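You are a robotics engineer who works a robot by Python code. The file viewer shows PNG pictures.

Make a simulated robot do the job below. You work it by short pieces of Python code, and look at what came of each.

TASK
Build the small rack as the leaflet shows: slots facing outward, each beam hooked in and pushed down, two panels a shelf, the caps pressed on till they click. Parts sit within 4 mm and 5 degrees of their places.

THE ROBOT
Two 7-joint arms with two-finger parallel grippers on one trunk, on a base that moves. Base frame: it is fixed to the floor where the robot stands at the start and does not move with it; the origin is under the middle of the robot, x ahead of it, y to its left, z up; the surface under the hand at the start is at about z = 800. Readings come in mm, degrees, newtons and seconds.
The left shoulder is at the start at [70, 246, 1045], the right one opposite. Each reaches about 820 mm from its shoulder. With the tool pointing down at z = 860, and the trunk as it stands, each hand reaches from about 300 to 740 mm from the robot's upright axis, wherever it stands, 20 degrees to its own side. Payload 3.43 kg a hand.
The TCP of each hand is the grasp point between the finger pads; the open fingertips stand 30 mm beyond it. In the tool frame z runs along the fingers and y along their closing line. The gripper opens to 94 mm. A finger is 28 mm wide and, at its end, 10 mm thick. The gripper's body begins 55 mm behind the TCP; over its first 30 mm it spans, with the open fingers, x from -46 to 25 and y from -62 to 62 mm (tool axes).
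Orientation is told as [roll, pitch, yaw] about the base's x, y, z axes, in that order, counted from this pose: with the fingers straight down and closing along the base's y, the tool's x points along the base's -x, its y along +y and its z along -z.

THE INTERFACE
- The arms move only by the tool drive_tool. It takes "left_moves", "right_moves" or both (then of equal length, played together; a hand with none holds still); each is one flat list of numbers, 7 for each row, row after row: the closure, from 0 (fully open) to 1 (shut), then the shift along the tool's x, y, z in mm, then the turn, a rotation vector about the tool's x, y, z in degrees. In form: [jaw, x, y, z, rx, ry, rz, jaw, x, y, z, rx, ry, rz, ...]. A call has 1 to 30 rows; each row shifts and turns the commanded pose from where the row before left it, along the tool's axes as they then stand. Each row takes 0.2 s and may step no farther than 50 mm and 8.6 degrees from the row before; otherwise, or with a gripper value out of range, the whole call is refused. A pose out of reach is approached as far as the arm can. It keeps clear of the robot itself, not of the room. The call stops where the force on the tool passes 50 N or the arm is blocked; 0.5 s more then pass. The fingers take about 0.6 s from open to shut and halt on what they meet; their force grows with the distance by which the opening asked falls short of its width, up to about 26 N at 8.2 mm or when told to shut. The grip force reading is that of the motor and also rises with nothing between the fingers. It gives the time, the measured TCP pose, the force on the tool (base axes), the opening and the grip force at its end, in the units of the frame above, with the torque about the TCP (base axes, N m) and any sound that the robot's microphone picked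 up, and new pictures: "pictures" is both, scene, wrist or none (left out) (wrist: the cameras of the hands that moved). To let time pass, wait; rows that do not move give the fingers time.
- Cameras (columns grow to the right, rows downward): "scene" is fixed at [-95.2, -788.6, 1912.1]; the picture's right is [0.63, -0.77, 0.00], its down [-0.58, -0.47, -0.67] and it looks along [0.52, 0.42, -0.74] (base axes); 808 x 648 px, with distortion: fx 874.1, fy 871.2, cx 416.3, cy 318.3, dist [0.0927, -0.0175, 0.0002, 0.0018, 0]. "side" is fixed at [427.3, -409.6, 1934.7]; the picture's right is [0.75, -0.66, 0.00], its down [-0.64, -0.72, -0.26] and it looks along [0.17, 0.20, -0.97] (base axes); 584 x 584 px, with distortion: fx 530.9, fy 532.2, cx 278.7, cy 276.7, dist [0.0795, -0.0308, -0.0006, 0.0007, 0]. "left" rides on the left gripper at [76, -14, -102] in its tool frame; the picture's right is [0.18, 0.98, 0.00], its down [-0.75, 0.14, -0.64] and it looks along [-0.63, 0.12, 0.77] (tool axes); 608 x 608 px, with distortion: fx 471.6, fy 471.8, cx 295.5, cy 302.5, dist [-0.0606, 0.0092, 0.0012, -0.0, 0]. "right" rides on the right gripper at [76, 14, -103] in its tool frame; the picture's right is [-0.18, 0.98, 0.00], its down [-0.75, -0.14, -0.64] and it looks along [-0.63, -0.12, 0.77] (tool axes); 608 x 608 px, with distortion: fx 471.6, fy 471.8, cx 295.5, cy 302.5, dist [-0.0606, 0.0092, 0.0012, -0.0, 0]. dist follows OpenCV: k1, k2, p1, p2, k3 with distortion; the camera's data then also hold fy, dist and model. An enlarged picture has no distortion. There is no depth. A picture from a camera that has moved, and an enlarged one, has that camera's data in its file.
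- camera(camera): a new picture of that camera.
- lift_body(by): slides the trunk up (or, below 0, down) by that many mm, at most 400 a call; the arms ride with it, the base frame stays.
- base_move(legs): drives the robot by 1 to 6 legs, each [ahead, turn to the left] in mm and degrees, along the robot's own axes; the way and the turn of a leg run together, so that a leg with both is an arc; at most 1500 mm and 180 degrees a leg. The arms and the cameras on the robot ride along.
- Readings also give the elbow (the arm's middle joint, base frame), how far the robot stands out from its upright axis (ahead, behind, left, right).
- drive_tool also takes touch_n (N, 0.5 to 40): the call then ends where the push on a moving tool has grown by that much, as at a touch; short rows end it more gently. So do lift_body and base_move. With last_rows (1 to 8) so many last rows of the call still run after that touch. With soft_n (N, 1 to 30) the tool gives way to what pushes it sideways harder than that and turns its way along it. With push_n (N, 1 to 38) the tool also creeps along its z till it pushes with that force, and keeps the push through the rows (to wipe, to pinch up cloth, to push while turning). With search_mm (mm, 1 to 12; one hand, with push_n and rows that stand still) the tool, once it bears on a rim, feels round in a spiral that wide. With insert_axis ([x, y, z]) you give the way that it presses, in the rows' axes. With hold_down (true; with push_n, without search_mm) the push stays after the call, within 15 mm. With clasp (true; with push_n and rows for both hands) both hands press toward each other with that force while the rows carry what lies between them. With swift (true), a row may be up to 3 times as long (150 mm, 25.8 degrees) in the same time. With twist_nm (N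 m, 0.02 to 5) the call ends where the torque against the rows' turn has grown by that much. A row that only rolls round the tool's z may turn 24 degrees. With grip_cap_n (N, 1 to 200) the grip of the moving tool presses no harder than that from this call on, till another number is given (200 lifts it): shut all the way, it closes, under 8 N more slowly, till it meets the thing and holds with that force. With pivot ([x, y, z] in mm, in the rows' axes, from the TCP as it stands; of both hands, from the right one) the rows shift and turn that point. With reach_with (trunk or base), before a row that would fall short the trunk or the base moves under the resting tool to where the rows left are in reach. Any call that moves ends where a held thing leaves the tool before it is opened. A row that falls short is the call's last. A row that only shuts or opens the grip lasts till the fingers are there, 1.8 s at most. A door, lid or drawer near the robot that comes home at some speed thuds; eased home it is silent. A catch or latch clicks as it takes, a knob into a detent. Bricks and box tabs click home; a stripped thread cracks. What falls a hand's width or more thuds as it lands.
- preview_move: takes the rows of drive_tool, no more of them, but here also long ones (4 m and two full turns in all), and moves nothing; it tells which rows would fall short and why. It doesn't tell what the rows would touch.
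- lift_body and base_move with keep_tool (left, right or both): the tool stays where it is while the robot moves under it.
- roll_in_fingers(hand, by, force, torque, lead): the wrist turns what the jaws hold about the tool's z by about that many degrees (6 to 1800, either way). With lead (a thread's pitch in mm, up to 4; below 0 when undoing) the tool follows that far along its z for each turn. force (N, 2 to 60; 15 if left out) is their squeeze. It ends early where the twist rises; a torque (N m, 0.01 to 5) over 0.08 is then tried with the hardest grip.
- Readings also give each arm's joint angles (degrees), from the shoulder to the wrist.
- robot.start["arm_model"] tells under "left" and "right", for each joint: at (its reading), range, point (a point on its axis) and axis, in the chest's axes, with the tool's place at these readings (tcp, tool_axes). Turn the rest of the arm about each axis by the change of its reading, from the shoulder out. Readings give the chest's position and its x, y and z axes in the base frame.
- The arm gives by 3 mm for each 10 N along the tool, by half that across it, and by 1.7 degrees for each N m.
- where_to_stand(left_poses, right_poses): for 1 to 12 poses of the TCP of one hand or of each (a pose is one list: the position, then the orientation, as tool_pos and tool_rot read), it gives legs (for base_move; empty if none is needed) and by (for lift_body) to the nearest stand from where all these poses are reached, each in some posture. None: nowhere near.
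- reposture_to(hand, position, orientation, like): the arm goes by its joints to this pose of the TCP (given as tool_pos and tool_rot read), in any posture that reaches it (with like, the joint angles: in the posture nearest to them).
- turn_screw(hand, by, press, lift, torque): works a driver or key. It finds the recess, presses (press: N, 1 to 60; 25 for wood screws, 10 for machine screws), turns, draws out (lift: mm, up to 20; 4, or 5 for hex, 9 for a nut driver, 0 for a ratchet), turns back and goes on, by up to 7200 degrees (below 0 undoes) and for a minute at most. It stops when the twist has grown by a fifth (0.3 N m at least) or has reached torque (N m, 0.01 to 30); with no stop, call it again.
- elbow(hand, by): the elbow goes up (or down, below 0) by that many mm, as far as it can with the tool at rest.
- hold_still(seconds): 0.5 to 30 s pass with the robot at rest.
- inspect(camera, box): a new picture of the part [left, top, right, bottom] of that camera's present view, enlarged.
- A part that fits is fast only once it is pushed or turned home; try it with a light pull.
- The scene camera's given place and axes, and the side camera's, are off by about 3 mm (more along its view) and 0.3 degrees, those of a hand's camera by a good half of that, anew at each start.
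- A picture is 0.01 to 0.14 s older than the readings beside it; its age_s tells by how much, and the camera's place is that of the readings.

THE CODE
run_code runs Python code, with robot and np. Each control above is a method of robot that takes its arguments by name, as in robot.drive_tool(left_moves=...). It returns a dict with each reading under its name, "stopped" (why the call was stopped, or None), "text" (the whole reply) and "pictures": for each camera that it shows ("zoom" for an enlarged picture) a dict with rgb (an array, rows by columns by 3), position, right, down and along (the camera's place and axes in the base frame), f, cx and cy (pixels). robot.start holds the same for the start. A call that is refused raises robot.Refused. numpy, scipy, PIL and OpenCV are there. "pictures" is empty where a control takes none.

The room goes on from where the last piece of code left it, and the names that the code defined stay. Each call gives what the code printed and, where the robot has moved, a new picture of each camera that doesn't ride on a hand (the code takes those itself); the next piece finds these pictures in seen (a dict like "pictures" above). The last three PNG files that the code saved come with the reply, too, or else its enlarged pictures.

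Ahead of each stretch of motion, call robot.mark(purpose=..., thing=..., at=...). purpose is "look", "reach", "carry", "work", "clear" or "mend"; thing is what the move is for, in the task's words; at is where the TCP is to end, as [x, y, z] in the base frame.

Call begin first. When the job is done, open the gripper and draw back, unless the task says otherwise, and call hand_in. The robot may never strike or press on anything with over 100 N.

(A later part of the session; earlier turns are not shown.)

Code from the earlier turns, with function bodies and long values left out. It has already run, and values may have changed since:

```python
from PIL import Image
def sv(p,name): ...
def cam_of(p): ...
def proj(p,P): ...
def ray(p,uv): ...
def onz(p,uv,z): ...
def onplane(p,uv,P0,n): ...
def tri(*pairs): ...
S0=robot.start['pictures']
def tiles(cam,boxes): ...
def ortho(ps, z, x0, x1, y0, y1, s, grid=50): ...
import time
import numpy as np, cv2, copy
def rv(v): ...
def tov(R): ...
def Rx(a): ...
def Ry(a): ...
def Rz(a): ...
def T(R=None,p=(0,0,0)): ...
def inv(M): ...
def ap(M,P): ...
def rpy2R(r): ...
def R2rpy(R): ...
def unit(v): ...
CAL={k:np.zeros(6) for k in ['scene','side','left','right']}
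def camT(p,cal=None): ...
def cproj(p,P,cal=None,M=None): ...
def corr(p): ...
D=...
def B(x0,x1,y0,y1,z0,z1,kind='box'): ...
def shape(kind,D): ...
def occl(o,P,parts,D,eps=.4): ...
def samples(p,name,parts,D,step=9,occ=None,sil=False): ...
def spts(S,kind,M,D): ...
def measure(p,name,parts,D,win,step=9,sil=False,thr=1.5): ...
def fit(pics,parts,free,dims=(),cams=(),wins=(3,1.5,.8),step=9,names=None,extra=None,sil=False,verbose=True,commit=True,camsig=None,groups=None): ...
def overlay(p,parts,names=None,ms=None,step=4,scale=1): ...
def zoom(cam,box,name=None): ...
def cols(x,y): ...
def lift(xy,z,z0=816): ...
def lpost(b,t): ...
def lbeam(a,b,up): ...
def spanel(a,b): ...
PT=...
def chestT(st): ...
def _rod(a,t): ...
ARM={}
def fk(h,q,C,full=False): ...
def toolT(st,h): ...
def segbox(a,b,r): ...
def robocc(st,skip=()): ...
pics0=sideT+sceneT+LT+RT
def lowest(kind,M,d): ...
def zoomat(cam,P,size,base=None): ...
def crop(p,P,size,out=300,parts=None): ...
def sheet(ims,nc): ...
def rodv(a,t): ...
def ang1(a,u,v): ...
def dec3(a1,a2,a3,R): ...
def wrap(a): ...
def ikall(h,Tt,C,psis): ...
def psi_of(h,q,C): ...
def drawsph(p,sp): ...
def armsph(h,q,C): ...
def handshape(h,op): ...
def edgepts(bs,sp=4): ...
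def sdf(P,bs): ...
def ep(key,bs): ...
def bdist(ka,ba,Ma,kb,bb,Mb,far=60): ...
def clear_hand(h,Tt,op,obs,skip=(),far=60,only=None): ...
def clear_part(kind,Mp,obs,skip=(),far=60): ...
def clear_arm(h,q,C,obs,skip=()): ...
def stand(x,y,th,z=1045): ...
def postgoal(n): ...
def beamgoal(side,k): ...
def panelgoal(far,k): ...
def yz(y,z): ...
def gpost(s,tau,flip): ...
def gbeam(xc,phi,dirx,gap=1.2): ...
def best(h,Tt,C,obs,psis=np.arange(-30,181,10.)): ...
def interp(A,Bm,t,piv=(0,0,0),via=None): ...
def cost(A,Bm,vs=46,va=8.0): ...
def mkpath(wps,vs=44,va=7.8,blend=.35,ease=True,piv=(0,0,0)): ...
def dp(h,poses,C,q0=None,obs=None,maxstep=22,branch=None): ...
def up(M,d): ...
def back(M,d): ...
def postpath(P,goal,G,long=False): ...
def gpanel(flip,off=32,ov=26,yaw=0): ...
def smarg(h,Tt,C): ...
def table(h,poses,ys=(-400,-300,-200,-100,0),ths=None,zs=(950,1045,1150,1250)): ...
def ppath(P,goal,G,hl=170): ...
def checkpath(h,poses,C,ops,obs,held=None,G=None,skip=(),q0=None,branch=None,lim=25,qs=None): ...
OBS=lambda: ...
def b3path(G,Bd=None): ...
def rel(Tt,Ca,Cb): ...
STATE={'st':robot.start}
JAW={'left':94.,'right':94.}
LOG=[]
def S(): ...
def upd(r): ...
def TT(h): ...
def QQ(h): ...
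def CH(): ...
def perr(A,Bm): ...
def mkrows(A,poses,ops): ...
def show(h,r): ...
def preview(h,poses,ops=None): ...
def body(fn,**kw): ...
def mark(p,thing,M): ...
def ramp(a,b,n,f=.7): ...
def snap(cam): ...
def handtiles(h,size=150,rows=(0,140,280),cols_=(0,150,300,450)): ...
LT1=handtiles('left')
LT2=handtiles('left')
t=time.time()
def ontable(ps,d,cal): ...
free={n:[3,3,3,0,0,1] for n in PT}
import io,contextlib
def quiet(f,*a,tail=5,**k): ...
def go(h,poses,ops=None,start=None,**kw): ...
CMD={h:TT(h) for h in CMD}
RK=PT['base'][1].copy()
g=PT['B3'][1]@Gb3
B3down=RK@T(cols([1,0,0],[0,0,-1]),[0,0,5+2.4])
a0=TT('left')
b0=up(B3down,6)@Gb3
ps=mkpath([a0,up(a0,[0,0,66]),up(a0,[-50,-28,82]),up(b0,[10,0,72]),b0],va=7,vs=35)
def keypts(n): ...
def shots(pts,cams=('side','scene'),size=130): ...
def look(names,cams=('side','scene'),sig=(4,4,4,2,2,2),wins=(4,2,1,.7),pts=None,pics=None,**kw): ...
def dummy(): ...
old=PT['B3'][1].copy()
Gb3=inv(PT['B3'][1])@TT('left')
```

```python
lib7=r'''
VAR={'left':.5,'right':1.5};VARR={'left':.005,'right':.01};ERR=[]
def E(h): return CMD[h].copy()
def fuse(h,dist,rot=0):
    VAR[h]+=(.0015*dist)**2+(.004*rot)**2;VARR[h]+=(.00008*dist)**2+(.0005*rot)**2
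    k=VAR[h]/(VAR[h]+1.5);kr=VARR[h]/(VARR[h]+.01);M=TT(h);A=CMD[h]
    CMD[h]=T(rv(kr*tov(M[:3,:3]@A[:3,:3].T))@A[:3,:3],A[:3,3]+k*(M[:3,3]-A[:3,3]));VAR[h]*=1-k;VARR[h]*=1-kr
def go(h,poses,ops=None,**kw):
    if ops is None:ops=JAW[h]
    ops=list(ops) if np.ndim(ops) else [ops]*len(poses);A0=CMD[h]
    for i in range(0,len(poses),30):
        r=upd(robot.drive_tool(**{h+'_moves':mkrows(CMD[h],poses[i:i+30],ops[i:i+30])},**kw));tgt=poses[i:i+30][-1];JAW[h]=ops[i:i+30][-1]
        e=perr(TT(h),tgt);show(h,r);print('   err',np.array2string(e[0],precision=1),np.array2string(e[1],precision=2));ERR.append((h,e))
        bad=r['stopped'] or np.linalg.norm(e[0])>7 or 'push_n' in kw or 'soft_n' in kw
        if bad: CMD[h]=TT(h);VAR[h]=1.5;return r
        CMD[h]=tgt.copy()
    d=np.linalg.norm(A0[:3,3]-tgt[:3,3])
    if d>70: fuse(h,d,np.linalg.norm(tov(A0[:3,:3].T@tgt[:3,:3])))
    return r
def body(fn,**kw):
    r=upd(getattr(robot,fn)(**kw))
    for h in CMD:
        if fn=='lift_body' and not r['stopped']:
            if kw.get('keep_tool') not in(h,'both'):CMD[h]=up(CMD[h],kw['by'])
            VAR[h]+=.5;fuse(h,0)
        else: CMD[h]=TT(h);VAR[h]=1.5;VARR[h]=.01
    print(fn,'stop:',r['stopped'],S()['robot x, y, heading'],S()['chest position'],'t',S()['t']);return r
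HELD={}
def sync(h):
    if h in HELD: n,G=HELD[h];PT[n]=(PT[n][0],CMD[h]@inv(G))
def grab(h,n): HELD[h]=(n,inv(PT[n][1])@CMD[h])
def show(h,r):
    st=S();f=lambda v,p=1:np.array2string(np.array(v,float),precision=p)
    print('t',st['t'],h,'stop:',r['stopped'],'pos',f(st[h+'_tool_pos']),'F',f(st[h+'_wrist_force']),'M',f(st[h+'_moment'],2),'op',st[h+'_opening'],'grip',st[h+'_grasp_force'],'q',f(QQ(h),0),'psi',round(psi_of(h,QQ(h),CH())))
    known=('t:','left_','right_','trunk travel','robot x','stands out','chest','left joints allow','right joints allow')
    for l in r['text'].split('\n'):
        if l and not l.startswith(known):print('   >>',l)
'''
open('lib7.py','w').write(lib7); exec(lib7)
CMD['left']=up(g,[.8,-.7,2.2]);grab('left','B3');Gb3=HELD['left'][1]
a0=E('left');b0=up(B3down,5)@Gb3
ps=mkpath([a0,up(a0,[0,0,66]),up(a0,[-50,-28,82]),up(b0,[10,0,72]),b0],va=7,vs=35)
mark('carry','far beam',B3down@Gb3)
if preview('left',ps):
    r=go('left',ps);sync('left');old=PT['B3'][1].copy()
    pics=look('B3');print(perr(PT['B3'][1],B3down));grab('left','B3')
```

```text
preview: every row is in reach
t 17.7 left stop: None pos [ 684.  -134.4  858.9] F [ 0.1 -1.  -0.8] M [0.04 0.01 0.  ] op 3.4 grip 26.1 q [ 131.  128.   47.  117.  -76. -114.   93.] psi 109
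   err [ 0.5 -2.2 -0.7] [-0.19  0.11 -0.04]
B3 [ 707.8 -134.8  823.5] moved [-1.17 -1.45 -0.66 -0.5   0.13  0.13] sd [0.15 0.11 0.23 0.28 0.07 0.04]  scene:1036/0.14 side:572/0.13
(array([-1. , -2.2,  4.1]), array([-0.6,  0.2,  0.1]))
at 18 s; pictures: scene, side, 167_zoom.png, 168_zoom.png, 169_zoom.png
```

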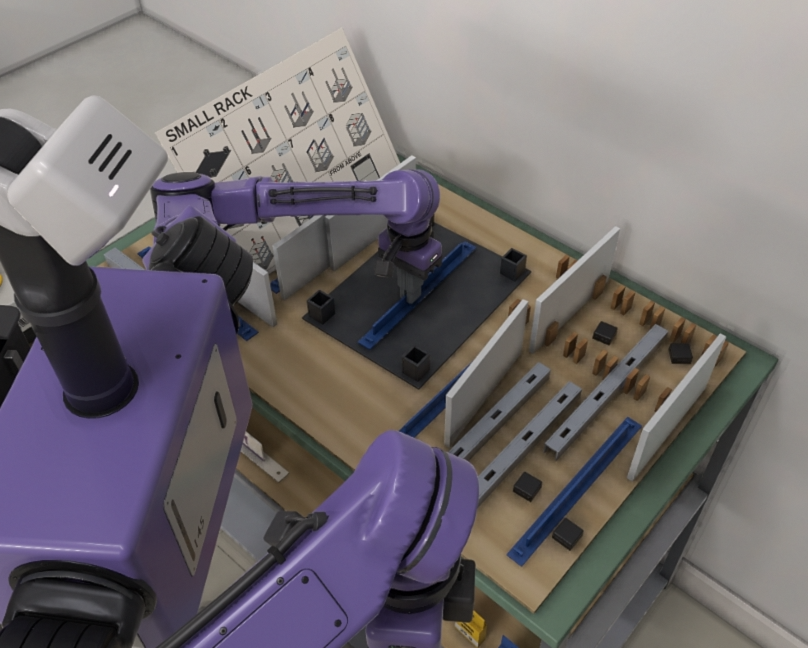

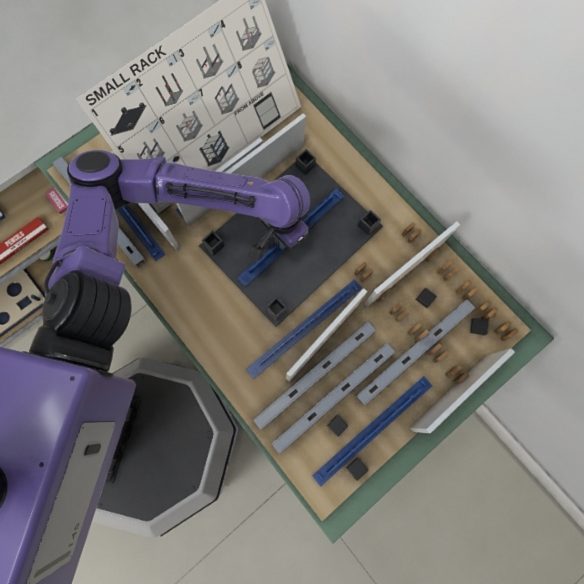

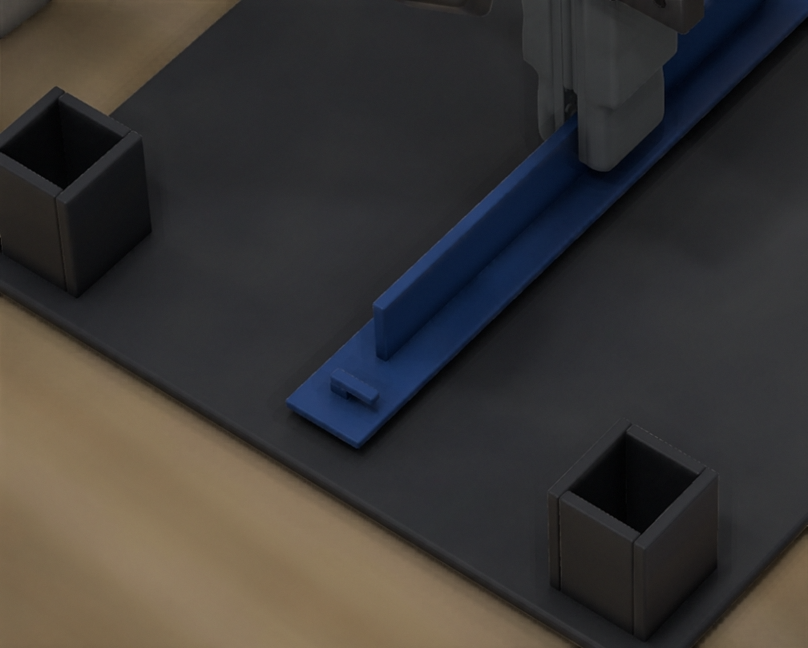

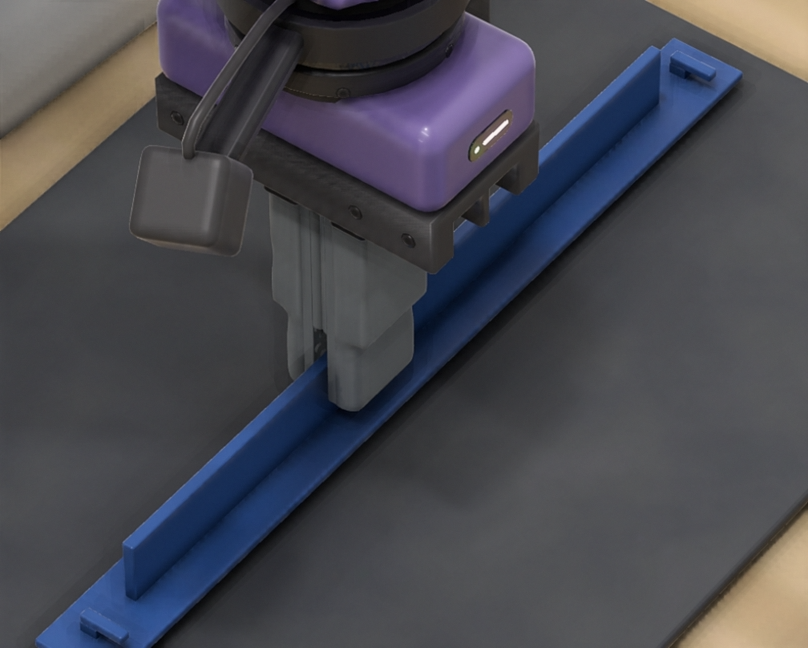

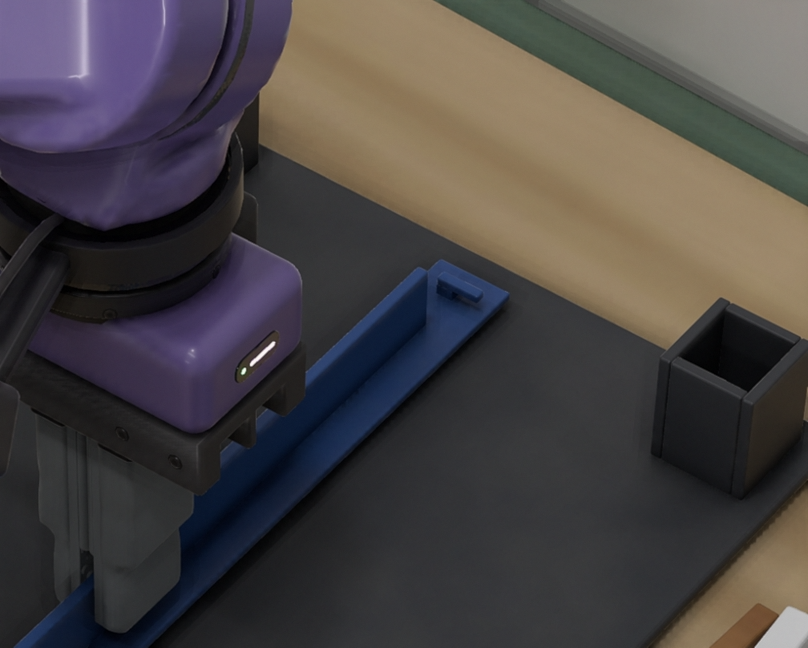

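```python
_look=look
def look(*a,**k):
    r=_look(*a,**k);dummy();return r
def jac(h,q,C):
    Tt,Ms,axs,pts=fk(h,q,C,True)
    return Tt,np.vstack([np.cross(axs,Tt[:3,3]-pts).T/1000,axs.T]),pts
def track(h,q0,poses,C,W=None,pull=None,sub=3):
    q=np.array(q0,float);a=ARM[h];out=[];prev=fk(h,q,C);W=np.ones(7) if W is None else np.array(W,float)
    for P in poses:
        for s in range(1,sub+1):
            G=interp(prev,P,s/sub)
            for it in range(3):
                Tt,J,pts=jac(h,q,C);e=np.r_[(G[:3,3]-Tt[:3,3])/1000,np.radians(tov(G[:3,:3]@Tt[:3,:3].T))]
                w=W.copy()
                for k in range(3):
                    Jp=(w[:,None]*J.T)@np.linalg.inv(J@(w[:,None]*J.T)+1e-5*np.eye(6));dq=np.degrees(Jp@e)
                    if pull is not None and it==0: dq+=(np.eye(7)-Jp@J)@pull(h,q)/sub
                    hit=((q+dq>a['hi'])|(q+dq<a['lo']))&(w>1e-6)
                    if not hit.any():break
                    w[hit]=1e-7
                q=np.clip(q+dq,a['lo'],a['hi'])
        prev=P;out.append(q.copy())
    return np.array(out)
MV=[]
C1=chestT(LOG[1]);Gx=gbeam(0,0,-1,gap=2.5)
g1=T(toolT(LOG[2],'left')[:3,:3],[922,-119.5,847.1])
MV.append(('left',LOG[1]['left_joint angles'],mkpath([toolT(LOG[1],'left'),up(g1,[-15,-10,130]),up(g1,45)]),C1,LOG[2]['left_joint angles']))
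MV.append(('left',LOG[2]['left_joint angles'],mkpath([toolT(LOG[2],'left'),a0],vs=25,ease=([.6],[.6,.3])),C1,LOG[3]['left_joint angles']))
MV.append(('left',LOG[3]['left_joint angles'],ps,C1,LOG[4]['left_joint angles']))
for h,q0,pp,C,q1 in MV:
    q=track(h,q0,pp,C)[-1];print(q,np.array(q1),round(psi_of(h,q,C)),round(psi_of(h,q1,C)))
print(S()['left_elbow'],clear_arm('left',QQ('left'),CH(),OBS())[:3])
```

```text
[111.7  67.6  24.   39.9 -23.6 -82.6 -45. ] [113.8  67.8  21.3  41.5 -23.6 -81.5 -45. ] 44 43
[100.   65.6  25.6  35.1 -16.7 -77.6 -51. ] [101.5  66.1  24.7  36.3 -17.4 -77.  -50.9] 36 36
[158.   39.  -42.7 116.6 -19.3 -26.   33.7] [ 131.1  127.7   47.3  116.8  -76.5 -114.3   92.9] 10 109
[458.8, 119.5, 1037.3] [(39.7, 'A1'), (47.4, 'A2'), (60.5, 'leaf')]
at 18 s; pictures: none, as the robot has not moved
```

```python
h,q0,pp,C,q1=MV[2]
qs=track(h,q0,pp,C)
for q in qs[::2]:
    Tt,J,pts=jac(h,q,C);print(q,round(psi_of(h,q,C)),np.round(np.linalg.svd(J)[1][-1],3),ap(inv(C),pts[3]))
for i in (4,8,12,18):
    Q,mg,El=ikall(h,pp[i],C,np.arange(0,131,16.));print(i);print(np.c_[np.arange(0,131,16.),Q[:,3]].round(0))
```

```text
[105.9  66.8  23.4  37.6 -19.3 -79.1 -49.1] 38 0.038 [197.3 507.9   8.1]
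[136.7  74.   12.6  55.2 -36.2 -85.5 -34.9] 57 0.047 [150.1 522.8  43. ]
[165.6  69.2 -18.3  74.2 -36.7 -78.  -20.2] 52 0.064 [120.6 520.3  84.2]
[169.5  60.9 -29.6  83.4 -31.5 -68.7  -9.9] 41 0.097 [118.5 506.5 121.2]
[169.9  53.1 -36.   91.7 -26.6 -60.3  -0.4] 32 0.123 [121.5 488.5 153.1]
[170.   46.6 -40.1  99.4 -22.9 -53.4   9.5] 26 0.142 [124.4 470.  178.2]
[169.9  40.9 -43.  106.6 -19.7 -47.4  19.5] 21 0.157 [127.2 451.1 198.9]
[169.5  35.4 -45.2 113.4 -16.1 -41.9  28.9] 16 0.169 [131.1 431.2 216.5]
[163.1  36.1 -44.6 117.4 -17.  -31.2  34. ] 12 0.169 [154.3 433.8 206.2]
[158.   39.  -42.7 116.6 -19.3 -26.   33.7] 10 0.162 [169.7 444.3 188.7]
4
[[   0.  140.   40.  -37.   74.   16.  -61.  -55.]
 [  16.  148.   48.  -30.   74.   -3.  -62.  -43.]
 [  32.  155.   57.  -24.   74.  -20.  -68.  -32.]
 [  48.  164.   67.  -19.   74.  -34.  -76.  -22.]
 [  64.  174.   77.  -17.   74.  -45.  -86.  -14.]
 [  80. -155.   86.  -35.   74.  -54.  -97.   -7.]
 [  96.  -18.   83. -160.   74.  -62. -110.   -2.]
 [ 112.   -2.   73. -163.   74.  -68. -122.    3.]
 [ 128.    7.   63. -159.   74.  -74. -136.    7.]]
8
[[   0.  149.   34.  -42.   92.   14.  -51.  -31.]
 [  16.  159.   43.  -38.   92.   -8.  -53.  -15.]
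 [  32.  170.   53.  -36.   92.  -26.  -60.   -1.]
 [  48. -177.   63.  -37.   92.  -40.  -70.   11.]
 [  64. -156.   72.  -46.   92.  -49.  -82.   20.]
 [  80. -113.   78.  -77.   92.  -56.  -96.   27.]
 [  96.  -58.   76. -121.   92.  -62. -110.   34.]
 [ 112.  -28.   68. -140.   92.  -65. -126.   40.]
 [ 128.  -11.   58. -144.   92.  -66. -143.   47.]]
12
[[   0.  155.   28.  -45.  107.   11.  -42.   -6.]
 [  16.  166.   38.  -43.  107.  -13.  -45.   14.]
 [  32.  179.   48.  -43.  107.  -32.  -54.   31.]
 [  48. -165.   57.  -48.  107.  -45.  -66.   43.]
 [  64. -142.   66.  -60.  107.  -53.  -79.   53.]
 [  80. -107.   70.  -84.  107.  -59.  -94.   61.]
 [  96.  -69.   68. -111.  107.  -62. -111.   68.]
 [ 112.  -41.   61. -128.  107.  -63. -128.   75.]
 [ 128.  -22.   52. -135.  107.  -59. -150.   85.]]
18
[[   0.  150.   32.  -43.  117.    7.  -24.   11.]
 [  16.  162.   43.  -43.  117.  -30.  -29.   44.]
 [  32.  178.   53.  -48.  117.  -52.  -40.   63.]
 [  48. -161.   62.  -59.  117.  -63.  -54.   74.]
 [  64. -130.   67.  -80.  117.  -69.  -69.   81.]
 [  80.  -93.   66. -106.  117.  -73.  -85.   86.]
 [  96.  -65.   60. -125.  117.  -75. -101.   90.]
 [ 112.  -45.   50. -134.  117.  -77. -118.   94.]
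 [ 128.  -31.   40. -137.  117.  -77. -136.   98.]]
at 18 s; pictures: none, as the robot has not moved
```

```python
def marg(h,qs): a=ARM[h];m=np.minimum(qs-a['lo'],a['hi']-qs);i,j=np.unravel_index(m.argmin(),m.shape);return round(float(m.min()),1),'q%d@%d'%(j+1,i)
def sim(h,poses,q0=None,C=None):
    C=CH() if C is None else C;qs=track(h,QQ(h) if q0 is None else q0,poses,C,sub=2)
    e=max(np.linalg.norm(fk(h,q,C)[:3,3]-P[:3,3]) for q,P in zip(qs,poses))
    return qs,(marg(h,qs) if e<3 else(-round(e),'short'))
def chk(h,poses,ops=None,held=None,lim=25,skip=(),q0=None,C=None,obs=None):
    C=CH() if C is None else C
    qs,m=sim(h,poses,q0,C);print('rows',len(poses),'margin',m,'maxstep',round(float(np.abs(np.diff(np.vstack([QQ(h) if q0 is None else q0,qs]),axis=0)).max())),'min|q6|',round(float(np.abs(qs[:,5]).min())))
    if held is None and h in HELD: held=HELD[h]
    if ops is None:ops=JAW[h]
    if held: ops=np.maximum(ops,{'post':24,'beam':4,'panel':10,'cap':30}[PT[held[0]][0]])
    return checkpath(h,poses,C,ops,OBS() if obs is None else obs,held[0] if held else None,held[1] if held else None,skip=skip,lim=lim,qs=qs)
def postcarry(a0,goal,G,mid=None,hl=150,hov=46,via=None):
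    b0=up(postgoal(goal),hov)@G;b1=up(b0,100)
    return mkpath([a0,up(a0,hl)]+(mid or [])+[b1,b0],ease=([.5],[.5,.25]))
rel0=up(E('left'),-4.3)
for tau in(20,30,45):
  for fl in(1,-1):
    G=gpost(165,tau,fl)
    if G[2,0]<0 and tau>35:continue
    a=PT['P2'][1]@G
    p1=mkpath([rel0,up(rel0,[0,0,175]),up(back(a,60),[0,0,120]),back(a,60),a])
    q1,m1=sim('left',p1)
    for goal in('FR','FL'):
        p2=postcarry(a,goal,G);q2,m2=sim('left',p2,q1[-1])
        print(tau,fl,'U' if G[2,0]>0 else 'D',goal,m1,q1[-1].round(),m2,q2[-1].round(),round(psi_of('left',q2[-1],CH())))
```

```text
20 1 D FR (20.1, 'q2@0') [ 89.  55.  70.  92. -46. -83. 108.] (-4, 'short') [  89.   17.  -55.   16.   50. -144.  167.] -55
20 1 D FL (20.1, 'q2@0') [ 89.  55.  70.  92. -46. -83. 108.] (20.5, 'q2@14') [ 149.  118.   72.   50.  -15. -128.  -38.] 133
20 -1 U FR (-351, 'short') [-30. 147. 137. 134.  23. -26. 172.] (-619, 'short') [ 16. 147.  69. 134.  25.  53. 159.] 5
20 -1 U FL (-351, 'short') [-30. 147. 137. 134.  23. -26. 172.] (-324, 'short') [  74.  109.   81.   50.   34. -108.  109.] 66
30 1 D FR (20.2, 'q2@0') [ 87.  53.  70.  84. -33. -87. 100.] (0.2, 'q7@12') [ 103.   24.  -11.   27.    6. -137.  171.] -6
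30 1 D FL (20.2, 'q2@0') [ 87.  53.  70.  84. -33. -87. 100.] (23.3, 'q1@21') [ 147.  117.   75.   55.  -23. -129.  -34.] 133
30 -1 U FR (-360, 'short') [-40. 147. 140. 128.  32. -38. 170.] (-530, 'short') [-66. 147. 109. 114. 110.  -5. 167.] -56
30 -1 U FL (-360, 'short') [-40. 147. 140. 128.  32. -38. 170.] (-331, 'short') [  59.  112.   93.   55.   27. -103.  108.] 62
45 -1 U FR (-396, 'short') [-41. 147. 132. 126.  34. -58. 172.] (-464, 'short') [ 22. 111. 133. 103.  39. 121. 107.] 60
45 -1 U FL (-396, 'short') [-41. 147. 132. 126.  34. -58. 172.] (-374, 'short') [ 42. 116. 106.  61.  16. -95. 110.] 56
at 18 s; pictures: none, as the robot has not moved
```

```python
def armclr(h,qs,C=None,obs=None,skip=()):
    C=CH() if C is None else C;obs=OBS() if obs is None else obs
    return min(clear_arm(h,q,C,obs,skip)[0] for q in qs[::2].tolist()+[qs[-1]])
def postures(h,Tt,C=None,psis=np.arange(-10,111,20.),m=12):
    r=ikall(h,Tt,CH() if C is None else C,psis)
    return [] if r is None else [r[0][i,b] for i in range(len(psis)) for b in range(4) if r[1][i,b]>m]
t=time.time()
for P,goal in[('P2','FR'),('P2','FL'),('P3','FR'),('P3','FL')]:
 for tau in(25,40,55):
  for fl in(1,-1):
    G=gpost(165,tau,fl)
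    if G[2,0]>0 and tau>45:continue
    a=PT[P][1]@G;p2=postcarry(a,goal,G)[::2];o=[]
    for q in postures('left',a,psis=np.array([0,35,70.])):
        q2,m2=sim('left',p2,q)
        if m2[0]>12:o.append((m2,q.round(),q2[-1].round(),round(psi_of('left',q2[-1],CH()))))
    for x in sorted(o,key=lambda x:-x[0][0])[:2]:print(P,goal,tau,'U' if G[2,0]>0 else 'D',*x)
print(time.time()-t)
```

```text
P2 FR 25 D (18.1, 'q4@10') [ 118.   32.   21.   88.  141.   62. -139.] [  96.   19.  -38.   20.  103.  140. -122.] -36
P2 FR 25 U (18.0, 'q4@10') [118.  32.  21.  88. 141.  62.  41.] [ 96.  19. -38.  20. 103. 140.  58.] -36
P2 FR 25 U (18.0, 'q4@10') [ 118.   32.   21.   88.   -5.  -62. -106.] [  97.   20.  -30.   20.   25. -142.  -12.] -28
P2 FR 40 D (21.0, 'q2@6') [113.  11.  -5.  76.  51. -84.  49.] [ 105.   12.  -52.   38.   41. -118.  149.] -47
P2 FR 40 D (16.0, 'q7@0') [ 109.   33.   24.   76.  148.   80. -157.] [ 112.   19.  -27.   38.  113.  121. -104.] -19
P2 FR 40 U (25.0, 'q1@4') [ 109.   33.   24.   76.   13.  -80. -111.] [ 112.   19.  -27.   38.   16. -121.  -21.] -18
P2 FR 40 U (21.0, 'q2@6') [ 113.   11.   -5.   76.   51.  -84. -131.] [ 105.   12.  -52.   38.   41. -118.  -31.] -47
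P2 FR 55 D (27.7, 'q2@7') [ 101.   14.   -3.   60.   66. -108.   59.] [ 113.   10.  -54.   49.   44. -105.  139.] -45
P2 FR 55 D (16.2, 'q7@9') [  97.   32.   29.   60.   31. -102.   72.] [ 124.   23.  -22.   49.    9. -108.  154.] -6
P2 FL 25 U (23.4, 'q2@7') [95. 52. 61. 88. 98. 80. 54.] [ 134.  115.   75.   53.   84.  122. -125.] 121
P2 FL 40 D (16.4, 'q1@10') [ 88.  50.  65.  76. -17. -92.  92.] [ 154.  116.   76.   59.  -31. -138.  -24.] 141
P2 FL 40 U (32.6, 'q6@9') [ 88.  50.  65.  76. 109.  92.  37.] [ 129.  113.   81.   59.   70.  123. -121.] 121
P2 FL 55 D (13.7, 'q6@9') [  79.   44.   70.   60.    2. -109.   90.] [ 150.  113.   75.   64.  -38. -141.  -18.] 136
P3 FR 40 D (27.7, 'q6@9') [111.  25.  25.  86.  55.  63. 108.] [ 114.   27.   -4.   38.   86.  128. -102.] 7
P3 FR 40 D (23.9, 'q2@0') [117.   0.  -0.  86.  88.  36. 119.] [ 114.   24.  -13.   38.   96.  125. -102.] -3
P3 FR 40 U (13.4, 'q6@9') [117.   0.  -0.  86. -74. -36. 137.] [ 113.   36.   21.   38.  -18. -141.    2.] 33
P3 FR 55 D (22.6, 'q6@9') [86. 40. 61. 88.  4. 98. 93.] [122.  48.  32.  49.  53. 134. -96.] 52
P3 FR 55 D (20.5, 'q1@5') [107.  22.  26.  88.  34.  78. 117.] [127.  35.   2.  49.  90. 117. -91.] 22
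P3 FL 25 D (32.8, 'q2@10') [ 92.  45.  63.  80. -88. -79. -59.] [ 125.  114.   77.   53.   -7. -118.  -46.] 113
P3 FL 25 D (32.3, 'q2@10') [92. 45. 63. 80. 47. 79. 76.] [129. 115.  76.  53.  89. 120.  55.] 117
P3 FL 25 U (32.3, 'q2@10') [  92.   45.   63.   80.   47.   79. -104.] [ 129.  115.   76.   53.   89.  120. -125.] 117
P3 FL 25 U (27.4, 'q7@9') [ 92.  45.  63.  80. -88. -79. 121.] [ 125.  114.   77.   53.   -7. -118.  134.] 113
P3 FL 40 D (33.9, 'q2@10') [  90.   44.   62.   86. -105.  -87.  -42.] [ 124.  113.   83.   59.  -22. -120.  -38.] 117
P3 FL 40 D (32.8, 'q6@9') [90. 44. 62. 86. 25. 87. 88.] [128. 113.  81.  59.  72. 123.  59.] 120
P3 FL 40 U (32.8, 'q6@9') [ 90.  44.  62.  86.  25.  87. -92.] [ 128.  113.   81.   59.   72.  123. -121.] 120
P3 FL 40 U (18.7, 'q7@9') [  90.   44.   62.   86. -105.  -87.  138.] [ 124.  113.   83.   59.  -22. -120.  142.] 117
P3 FL 55 D (26.5, 'q6@9') [  86.   40.   61.   88. -116.  -98.  -27.] [ 121.  111.   87.   64.  -33. -125.  -30.] 117
P3 FL 55 D (26.1, 'q6@9') [86. 40. 61. 88.  4. 98. 93.] [125. 111.  85.  64.  57. 126.  62.] 120
5.9335761070251465
at 18 s; pictures: none, as the robot has not moved
```

```python
for tau,fl,yawmid in[(55,1,None),(48,1,None),(40,-1,90),(40,-1,-90)]:
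    G=gpost(165,tau,fl);a=PT['P2'][1]@G;pre=up(a,50)
    m1=up(rel0,[0,-15,185]);m2=up(a,[20,30,200])
    if yawmid:
        mm=interp(T(Rz(yawmid)@rel0[:3,:3],m1[:3,3]),T(Rz(yawmid)@rel0[:3,:3],m2[:3,3]),.5);m1=T(Rz(yawmid*.4)@rel0[:3,:3],m1[:3,3]);m2=T(Rz(-yawmid*.4)@a[:3,:3],m2[:3,3])
        w=[rel0,up(rel0,35),m1,mm,m2,pre,a]
    else: w=[rel0,up(rel0,35),T(interp(rel0,a,.3)[:3,:3],m1[:3,3]),T(interp(rel0,a,.75)[:3,:3],m2[:3,3]),pre,a]
    p1=mkpath(w);print('==',tau,fl,yawmid);ob=OBS()
    q1=chk('left',p1,40,held=False,obs=ob)
    q2=chk('left',postcarry(a,'FR',G),24,held=('P2',G),q0=q1[-1])
```

```text
== 55 1 None
rows 16 margin (18.5, 'q6@4') maxstep 16 min|q6| 110
  hand-P3 -2.2@15; hand-table 2.1@15; hand-P2 8.1@14; hand-P1 10.2@15; hand-C1 14.5@15; hand-B3 17.0@0; arm-A5 17.9@15; arm-A4 20.8@15
  q first [ 129.8  126.8   50.7  117.9  -72.8 -117.3   94.9] last [  75.9   45.    75.7   59.8   -0.8 -110.4   92.9] psi [109, 105, 100, 94, 88, 83, 78, 75]
rows 22 margin (0.3, 'q7@14') maxstep 12 min|q6| 111
  part-A4 -4.8@13; part-base 5.4@21; part-A5 9.0@14; part-P3 14.7@0; hand-P3 16.3@0; part-C1 19.2@0; part-table 21.6@0; hand-P1 23.8@0; hand-table 23.8@0
  q first [  78.4   47.    75.8   63.1   -0.2 -111.2   95.6] last [ 125.6   38.     7.1   49.6  -15.6 -118.3  170.2] psi [75, 79, 80, 81, 81, 80, 72, 59, 43, 28, 27]
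== 48 1 None
rows 16 margin (19.7, 'q6@4') maxstep 15 min|q6| 103
  hand-P3 1.1@15; hand-table 2.1@15; hand-P2 8.1@14; hand-P1 10.2@15; hand-C1 12.2@15; hand-B3 17.0@0
  q first [ 129.8  126.8   50.7  117.9  -72.8 -117.3   95. ] last [  78.3   48.3   75.7   67.7  -10.8 -102.6   93.6] psi [109, 105, 101, 95, 89, 84, 79, 76]
rows 22 margin (0.5, 'q7@12') maxstep 9 min|q6| 104
  part-A4 -4.8@13; part-base 5.4@21; part-A5 9.9@14; part-P3 14.7@0; hand-P3 17.9@0; part-C1 19.2@0; part-table 21.5@0; hand-table 23.8@0; hand-P1 24.2@0
  q first [  80.8   49.9   75.8   70.3  -10.  -104.    96.3] last [ 120.1   32.8    2.1   44.6  -10.1 -121.9  170. ] psi [77, 80, 81, 81, 80, 78, 68, 52, 36, 19, 18]
== 40 -1 90
rows 28 margin (-357, 'short') maxstep 37 min|q6| 48
  hand-table 2.1@27; hand-P3 4.2@27; hand-P2 8.1@26; hand-C1 9.8@27; hand-P1 10.2@27; hand-B3 16.9@0
  q first [ 129.8  126.9   50.6  117.9  -73.  -117.1   95. ] last [-50.9 147.  146.5 121.5  39.5 -49.  172. ] psi [109, 106, 103, 74, 46, 26, 7, -10, -9, -10]
rows 22 margin (-428, 'short') maxstep 85 min|q6| 2
  part-A4 -4.8@13; part-base 5.4@21; part-A5 10.9@14; part-P3 14.7@0; hand-P3 18.9@0; part-C1 19.2@0; part-table 21.5@0; hand-table 23.8@0; hand-P1 24.2@0
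  q first [-50.1 147.  146.6 122.7  39.  -48.1 172. ] last [ -0.6 144.4 145.4 111.2  74.6 105.3 110.6] psi [-9, -6, -5, -4, -1, -1, 2, 6, 11, 30, 28]
== 40 -1 -90
rows 28 margin (20.1, 'q6@6') maxstep 11 min|q6| 87
  hand-table 2.1@27; hand-P3 4.2@27; hand-P2 8.1@26; hand-C1 9.8@27; hand-P1 10.2@27; hand-B3 16.9@0
  q first [ 129.8  126.8   50.7  118.   -72.9 -117.2   94.8] last [ 91.6  48.3  58.6  75.6 -13.6 -89.4 -91. ] psi [109, 109, 108, 104, 98, 94, 89, 80, 70, 66]
rows 22 margin (17.0, 'q6@18') maxstep 9 min|q6| 91
  part-A4 -4.8@13; part-base 5.4@21; part-A5 10.9@14; part-P3 14.7@0; hand-P3 18.9@0; part-C1 19.2@0; part-table 21.5@0; hand-table 23.8@0; hand-P1 24.2@0
  q first [ 94.4  49.6  58.6  77.8 -12.9 -91.2 -88.5] last [ 112.5   34.3   14.4   38.   -15.2 -135.5   -1.3] psi [67, 70, 71, 69, 66, 61, 55, 46, 37, 26, 26]
at 18 s; pictures: none, as the robot has not moved
```

```python
def cen(M,c): return T(M[:3,:3],np.array(c,float)-M[:3,:3]@[0,0,155])
G=gpost(155,40,-1);a=PT['P2'][1]@G;pre=up(a,35)
def carryFR(G,a0):
    A=a0@inv(G);Bm=up(postgoal('FR'),46)
    W=[A,up(A,70),cen(interp(A,Bm,.25),[570,-445,1010]),cen(interp(A,Bm,.7),[700,-385,1125]),cen(Bm,[838,-236,1135]),up(Bm,50),Bm]
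    return mkpath([w@G for w in W],ease=([.5],[.5,.25]))
q2=chk('left',carryFR(G,a),24,held=('P2',G),q0=np.array([91.6,48.3,58.6,75.6,-13.6,-89.4,-91]))
m1=up(rel0,[0,-15,185]);m2=up(a,[20,30,200])
mm=interp(T(Rz(-90)@rel0[:3,:3],m1[:3,3]),T(Rz(-90)@rel0[:3,:3],m2[:3,3]),.5);m1=T(Rz(-36)@rel0[:3,:3],m1[:3,3]);m2=T(Rz(36)@a[:3,:3],m2[:3,3])
p1=mkpath([rel0,up(rel0,45),m1,mm,m2,up(a,90),pre])
q1=chk('left',p1+[a],38,held=False)
r=go('left',[interp(E('left'),rel0,.7),rel0,rel0],[0,0,24]);sync('left');HELD.pop('left')
mark('reach','post for the far right socket',a)
if preview('left',p1): r=go('left',p1,ramp(24,38,len(p1)))
pics=look('B3')
```

```text
rows 22 margin (14.9, 'q6@17') maxstep 10 min|q6| 90
  part-base 5.4@21; part-P3 14.7@0; part-C1 19.1@0; hand-C1 20.7@0; part-table 21.0@0; hand-table 23.3@0; hand-P1 24.2@0
  q first [ 94.8  50.1  58.4  80.1 -14.  -89.5 -87.9] last [ 111.7   33.5   12.1   37.9  -14.4 -132.9   -2.9] psi [67, 69, 67, 63, 57, 48, 39, 31, 26, 24, 23]
rows 30 margin (20.0, 'q6@7') maxstep 10 min|q6| 87
  hand-table 2.1@29; hand-C1 3.1@29; hand-P2 7.1@29; hand-P1 11.1@29; hand-P3 11.9@29; hand-B3 15.9@0
  q first [ 129.8  126.9   50.6  117.9  -73.  -117.1   94.9] last [ 91.9  48.8  58.6  78.  -14.8 -87.8 -90.3] psi [109, 109, 109, 105, 99, 95, 90, 83, 74, 68]
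t 18.6 left stop: None pos [ 686.1 -133.1  855.7] F [ 0.2 -0.9  0. ] M [0.   0.03 0.03] op 24.3 grip 0.1 q [ 131.  127.   46.  116.  -77. -114.   92.] psi 108
   err [ 2.5 -0.2  0.6] [-0.01  0.07 -0.02]
preview: every row is in reach
t 25.0 left stop: None pos [ 556.  -452.7  882. ] F [-0.6 -0.1  0. ] M [0.02 0.01 0.01] op 37.5 grip 0.0 q [ 96.  50.  58.  80. -12. -91. -87.] psi 67
   err [ 2.7 -2.6  0.7] [0.08 0.3  0.18]
B3 [ 708.9 -135.2  820.9] moved [ 1.18 -0.42  1.7   0.7  -0.29 -0.09] sd [0.25 0.21 0.41 0.29 0.11 0.06]  scene:908/0.16 side:240/0.14
at 25 s; pictures: scene, side, z.png
```

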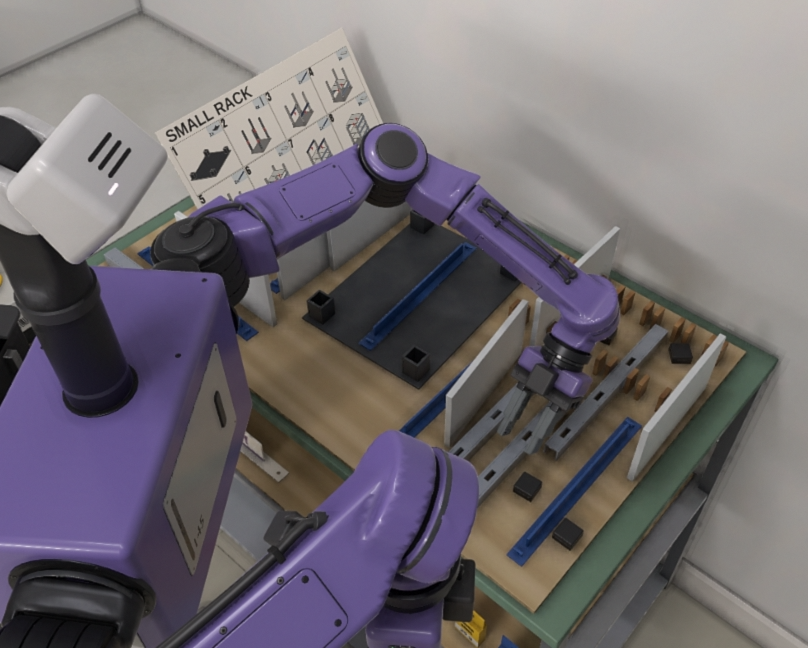

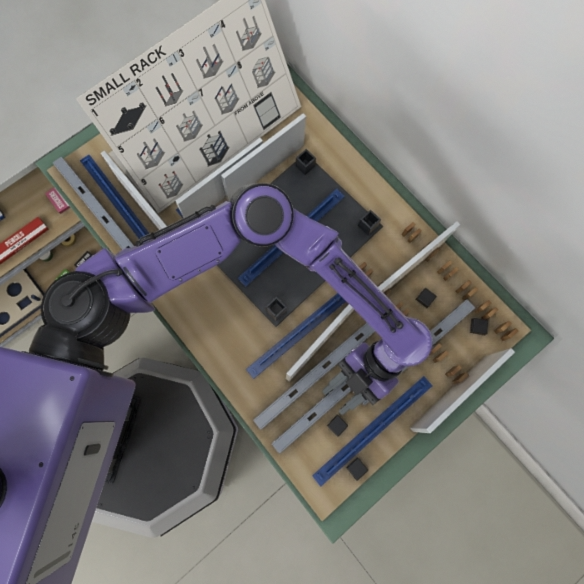

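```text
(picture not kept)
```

```python
HE={'left':[],'right':[]}
def locate(h,names=None,apply=True,tilesz=150,k=.7,wins=(5,2.5,1.2,.8)):
    b=snap(h);oc=robocc(S());b['occ']=oc
    names=names or [n for n in PT if not(h in HELD and HELD[h][0]==n)]
    names=[n for n in names if samples(b,n,PT,D,4) is not None]
    ts=handtiles(h);CAL['tmp']=CAL[h].copy()
    for p in ts:p['cam']='tmp'
    # start from the tracked pose
    Cn=camT(ts[0],{'tmp':np.zeros(6)});mount=inv(TT(h))@Cn;mc=mount@T(rv(CAL[h][3:]),CAL[h][:3]);d=inv(Cn)@CMD[h]@mc;CAL['tmp']=np.r_[d[:3,3],tov(d[:3,:3])]
    b_=io.StringIO()
    with contextlib.redirect_stdout(b_): ps_,ms=fit(ts,PT,{},names=names,cams=['tmp'],wins=wins,camsig=[4,4,4,.4,.4,.4])
    print(' '.join(l.split()[0]+l.split('tmp')[-1] for l in b_.getvalue().split('\n') if 'tmp:' in l))
    Ct=camT(ts[0]);Tm=Ct@inv(mc);HE[h].append((TT(h),CMD[h].copy(),Ct,mount,sum(len(m['w']) for m in ms)))
    print('seen-tracked',*[np.array2string(v,precision=2) for v in perr(Tm,CMD[h])],'seen-read',*[np.array2string(v,precision=2) for v in perr(Tm,TT(h))])
    if apply: CMD[h]=interp(CMD[h],Tm,k);VAR[h]=.3
    for p in ts:p['cam']=h
    STATE['hand']=b;dummy();return Tm
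Tm=locate('left');sv(STATE['hand'],'a.png')
```

```text
P1:1374/0.12 P2:1997/0.32 P3:340/0.33 B5:786/0.07 A4:106/0.16 C1:215/0.28 C2:78/0.54
seen-tracked [ 0.29 -3.86  1.36] [-0.13  0.18 -0.16] seen-read [-1.18 -2.47  1.01] [-0.17  0.05 -0.24]
at 25 s; pictures: z.png, a.png
```

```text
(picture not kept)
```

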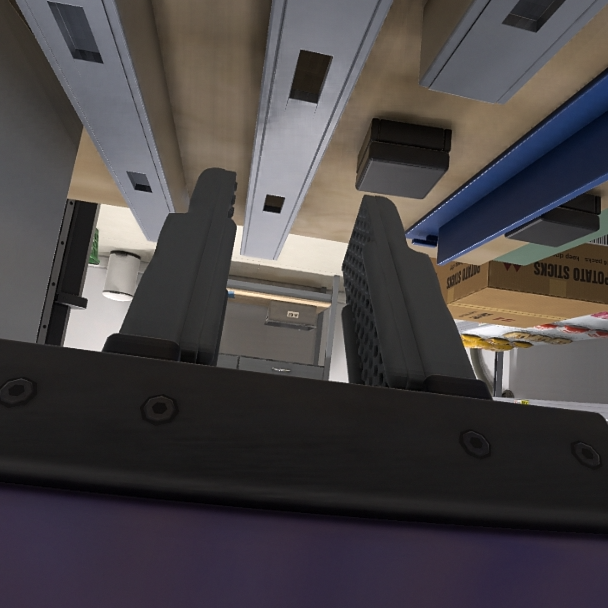

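```python
G=gpost(157,40,-1);a=PT['P2'][1]@G
ps=mkpath([E('left'),up(a,[0,0,14]),a],vs=20,ease=([.6],[.6,.3]))
r=go('left',ps+[a],[36]*len(ps)+[0])
old=PT['P2'][1].copy();pics=look('P2');print(perr(PT['P2'][1],old),(inv(PT['P2'][1])@E('left'))[:3,3],G[:3,3])
```

```text
t 26.6 left stop: None pos [ 554.6 -447.9  845.3] F [-0.4 -0.4  0.4] M [-0.02 -0.03  0.01] op 23.5 grip 26.4 q [ 92.  49.  57.  78. -14. -87. -91.] psi 65
   err [-0.7  2.3 -1. ] [ 0.23 -0.11  0.15]
P2 [ 387.4 -444.9  826.5] moved [-0.16  0.44  2.64  0.14  1.1   0.03] sd [0.22 0.1  0.79 0.28 0.32 0.05]  scene:447/0.14 side:684/0.03
(array([-0.2,  0.4,  2.6]), array([0.1, 1.1, 0. ])) [ -0.5  23.1 167.6] [  0.   22.5 167.8]
at 27 s; pictures: scene, side, z.png
```

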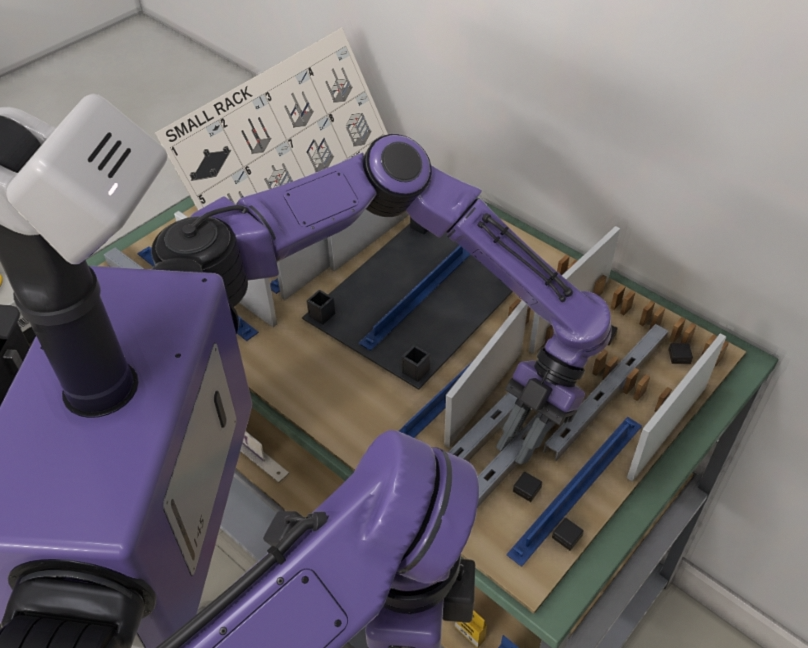

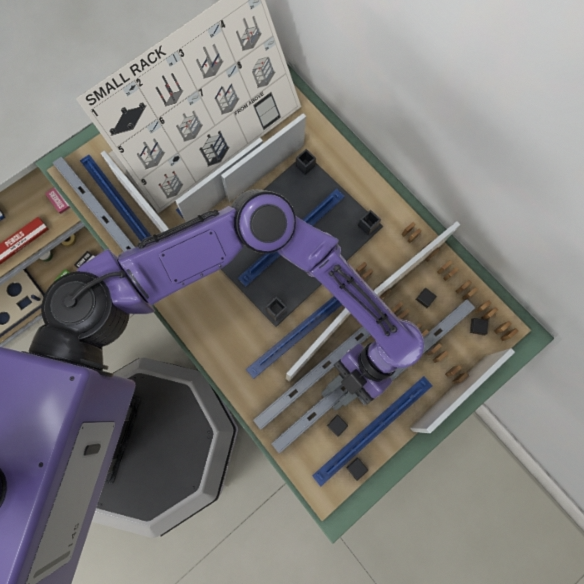

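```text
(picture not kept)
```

```python
def score(pics,names,parts=None):
    parts=parts or PT;tot=0;cnt=0
    for p in pics:
        for n in names:
            m=measure(p,n,parts,D,.8,10)
            if m is None:continue
            r=((cproj(p,spts(m['S'],*parts[n],D))-m['uv'])*m['n']).sum(1)/m['sc'];tot+=(m['w']*np.exp(-.5*(r/.2)**2)).sum()
    return tot
def look(names,cams=('side','scene'),sig=(3,3,3,1.5,1.5,1.5),pts=None,pics=None,starts=0,winsets=((1.5,1,.7,.6),(3,2,1.2,.7,.6),(6,4,2,1,.7,.6)),**kw):
    names=[names] if isinstance(names,str) else names
    pics=pics or shots(np.vstack([keypts(n) for n in names]) if pts is None else pts,cams);STATE['pics']=pics
    rng=np.random.default_rng(0)
    for n in names:
        P0=PT[n];res=[]
        for j,w in enumerate(list(winsets)+[(2,1.2,.7,.6)]*starts):
            ps=dict(PT)
            if j>=len(winsets): ps[n]=(P0[0],up(P0[1],rng.normal(size=3)*np.array(sig[:3])*.7))
            b=io.StringIO()
            with contextlib.redirect_stdout(b): fit(pics,ps,{n:list(sig)},wins=w,step=12,**kw)
            res.append((score(pics,[n],ps),ps[n],b.getvalue().strip()))
        res.sort(key=lambda x:-x[0]);PT[n]=res[0][1];e=perr(PT[n][1],P0[1])
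        print(n,'moved',np.array2string(e[0],precision=2),np.array2string(e[1],precision=2),'sd',res[0][2].split('sd')[-1],'scores',[round(r[0]) for r in res])
    for h in HELD:
        if HELD[h][0] in names: grab(h,HELD[h][0])
    dummy();return pics
PT['P2']=('post',old);look('P2',pics=pics);grab('left','P2')
# correct the left camera mount sideways by what the grasp showed
def nudge_mount(h,dtool):
    mount=HE[h][-1][3];mc=T(None,-np.array(dtool,float))@mount@T(rv(CAL[h][3:]),CAL[h][:3]);d=inv(mount)@mc;CAL[h]=np.r_[d[:3,3],tov(d[:3,:3])];print(h,CAL[h])
nudge_mount('left',[0,E('left')[1,1]*1.3,0])
```

```text
P2 moved [-0.14  0.44  2.48] [0.15 1.05 0.03] sd  [0.28 0.11 0.87 0.3  0.35 0.06]  scene:353/0.13 side:567/0.03 scores [676, 676, 676]
left [ 0.2  1.9 -0.1  0.   0.2 -0.2]
at 27 s; pictures: z.png
```

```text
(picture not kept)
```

```python
PT['P2']=('post',old);grab('left','P2');G=HELD['left'][1]
def carryFR(G,a0):
    A=a0@inv(G);Bm=up(postgoal('FR'),52)
    W=[A,up(A,70),cen(interp(A,Bm,.25),[570,-445,1010]),cen(interp(A,Bm,.7),[700,-385,1125]),cen(Bm,[838,-236,1135]),up(Bm,45),Bm]
    return mkpath([w@G for w in W],vs=38,va=7,ease=([.4,.7],[.6,.3]))
ps=carryFR(G,E('left'));qs=chk('left',ps)
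mark('carry','post for the far right socket',postgoal('FR')@G)
if preview('left',ps):
    r=go('left',ps);sync('left');pics=look('P2');print(perr(PT['P2'][1],postgoal('FR')))
    P=ap(postgoal('FR'),[0,0,50]);sv(sheet([crop(p,P,90,500,PT) for p in shots([P])],2),'a.png')
```

```text
rows 24 margin (15.9, 'q6@19') maxstep 10 min|q6| 89
  part-base 11.4@23; part-P3 14.7@0; part-table 14.8@0; hand-table 17.1@0; hand-C1 17.6@0; part-C1 18.1@0; hand-P3 20.1@0; hand-P1 22.8@0
  q first [ 94.2  49.2  57.4  78.9 -13.6 -88.6 -89.5] last [ 112.5   33.    10.6   38.3  -13.2 -132.9   -3.2] psi [66, 68, 64, 56, 45, 33, 24, 22]
preview: every row is in reach
t 32.0 left stop: None pos [ 851.6 -247.7 1037.3] F [-0.5  0.  -1.8] M [-0.02 -0.01  0.02] op 23.5 grip 25.8 q [ 114.   32.    7.   40.  -12. -131.   -4.] psi 19
   err [-1.5  2.2  0.4] [ 0.01 -0.32 -0.05]
P2 moved [-1.4   2.22  3.67] [-0.18  0.02  1.77] sd  [0.77 0.47 0.64 0.07 0.11 0.33]  scene:455/0.11 side:338/0.08 scores [494, 448, 68]
(array([-1.5,  3.1, 55.8]), array([-0.2, -0.1,  1.8]))
at 32 s; pictures: scene, side, z.png, a.png
```

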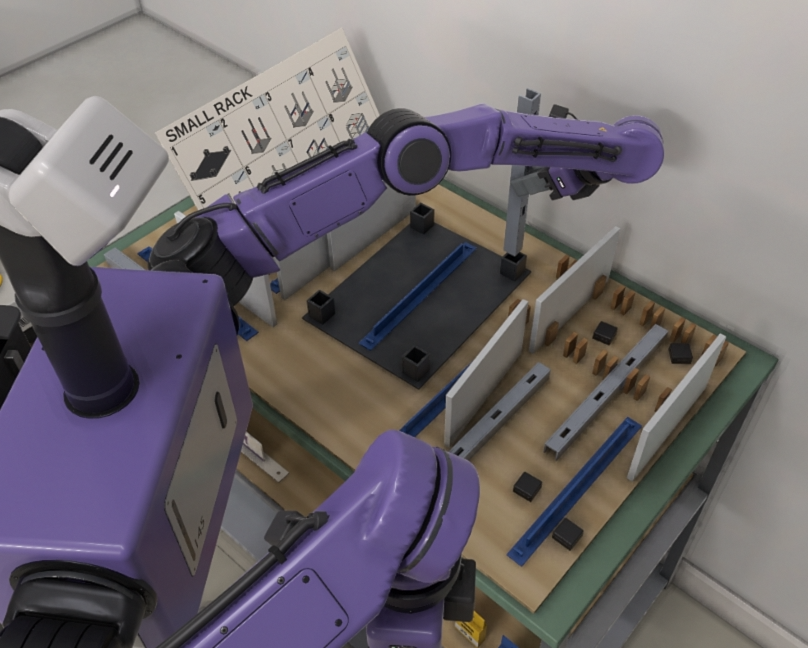

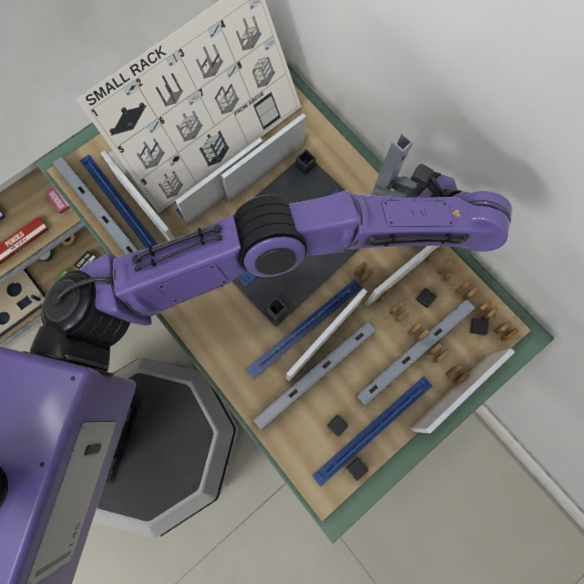

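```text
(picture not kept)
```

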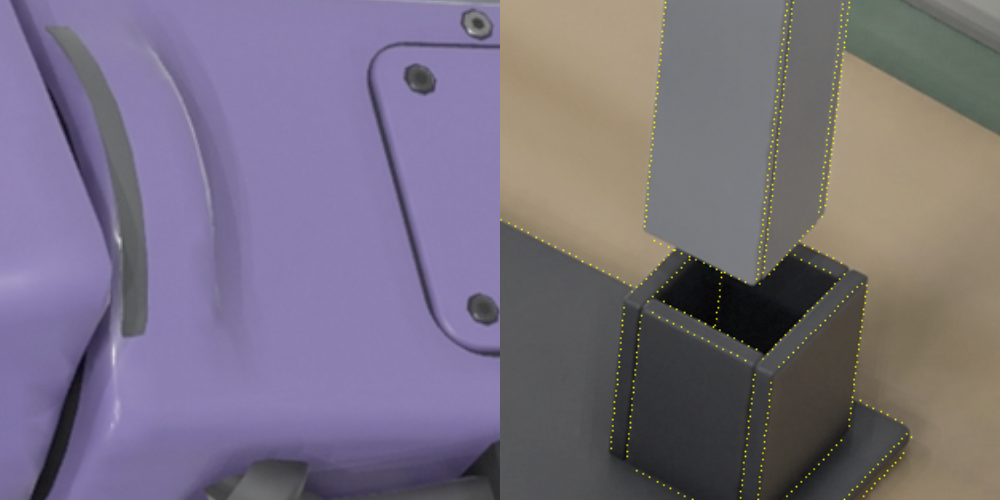

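```python
PT['P2']=('post',E('left')@inv(G))
pics=look('P2',pics=pics,sig=(2.5,2.5,2.5,.7,.3,.15),starts=8);print(perr(PT['P2'][1],postgoal('FR')))
sv(sheet([cv2.resize(overlay(p,PT,step=6),(600,int(600*p['rgb'].shape[0]/p['rgb'].shape[1])))[:480] for p in pics if p['cam']=='scene']+[overlay(p,PT,step=6)[50:530].repeat(1,0)[:, :584].copy() if False else cv2.resize(overlay(p,PT,step=6),(600,600))[60:540] for p in pics if p['cam']=='side'],3),'a.png')
b=snap('left');b['occ']=robocc(S());sv(overlay(b,PT,step=3),'b.png')
```

```text
P2 moved [-1.    2.53  3.36] [-0.17 -0.02  0.03] sd  [0.69 0.42 0.59 0.07 0.1  0.14]  scene:452/0.05 side:339/0.05 scores [600, 292, 285, 282, 280, 135, 81, 70, 69, 69, 63]
(array([-1.1,  3.4, 55.5]), array([-0.2, -0.2,  0. ]))
at 32 s; pictures: z.png, a.png, b.png
```

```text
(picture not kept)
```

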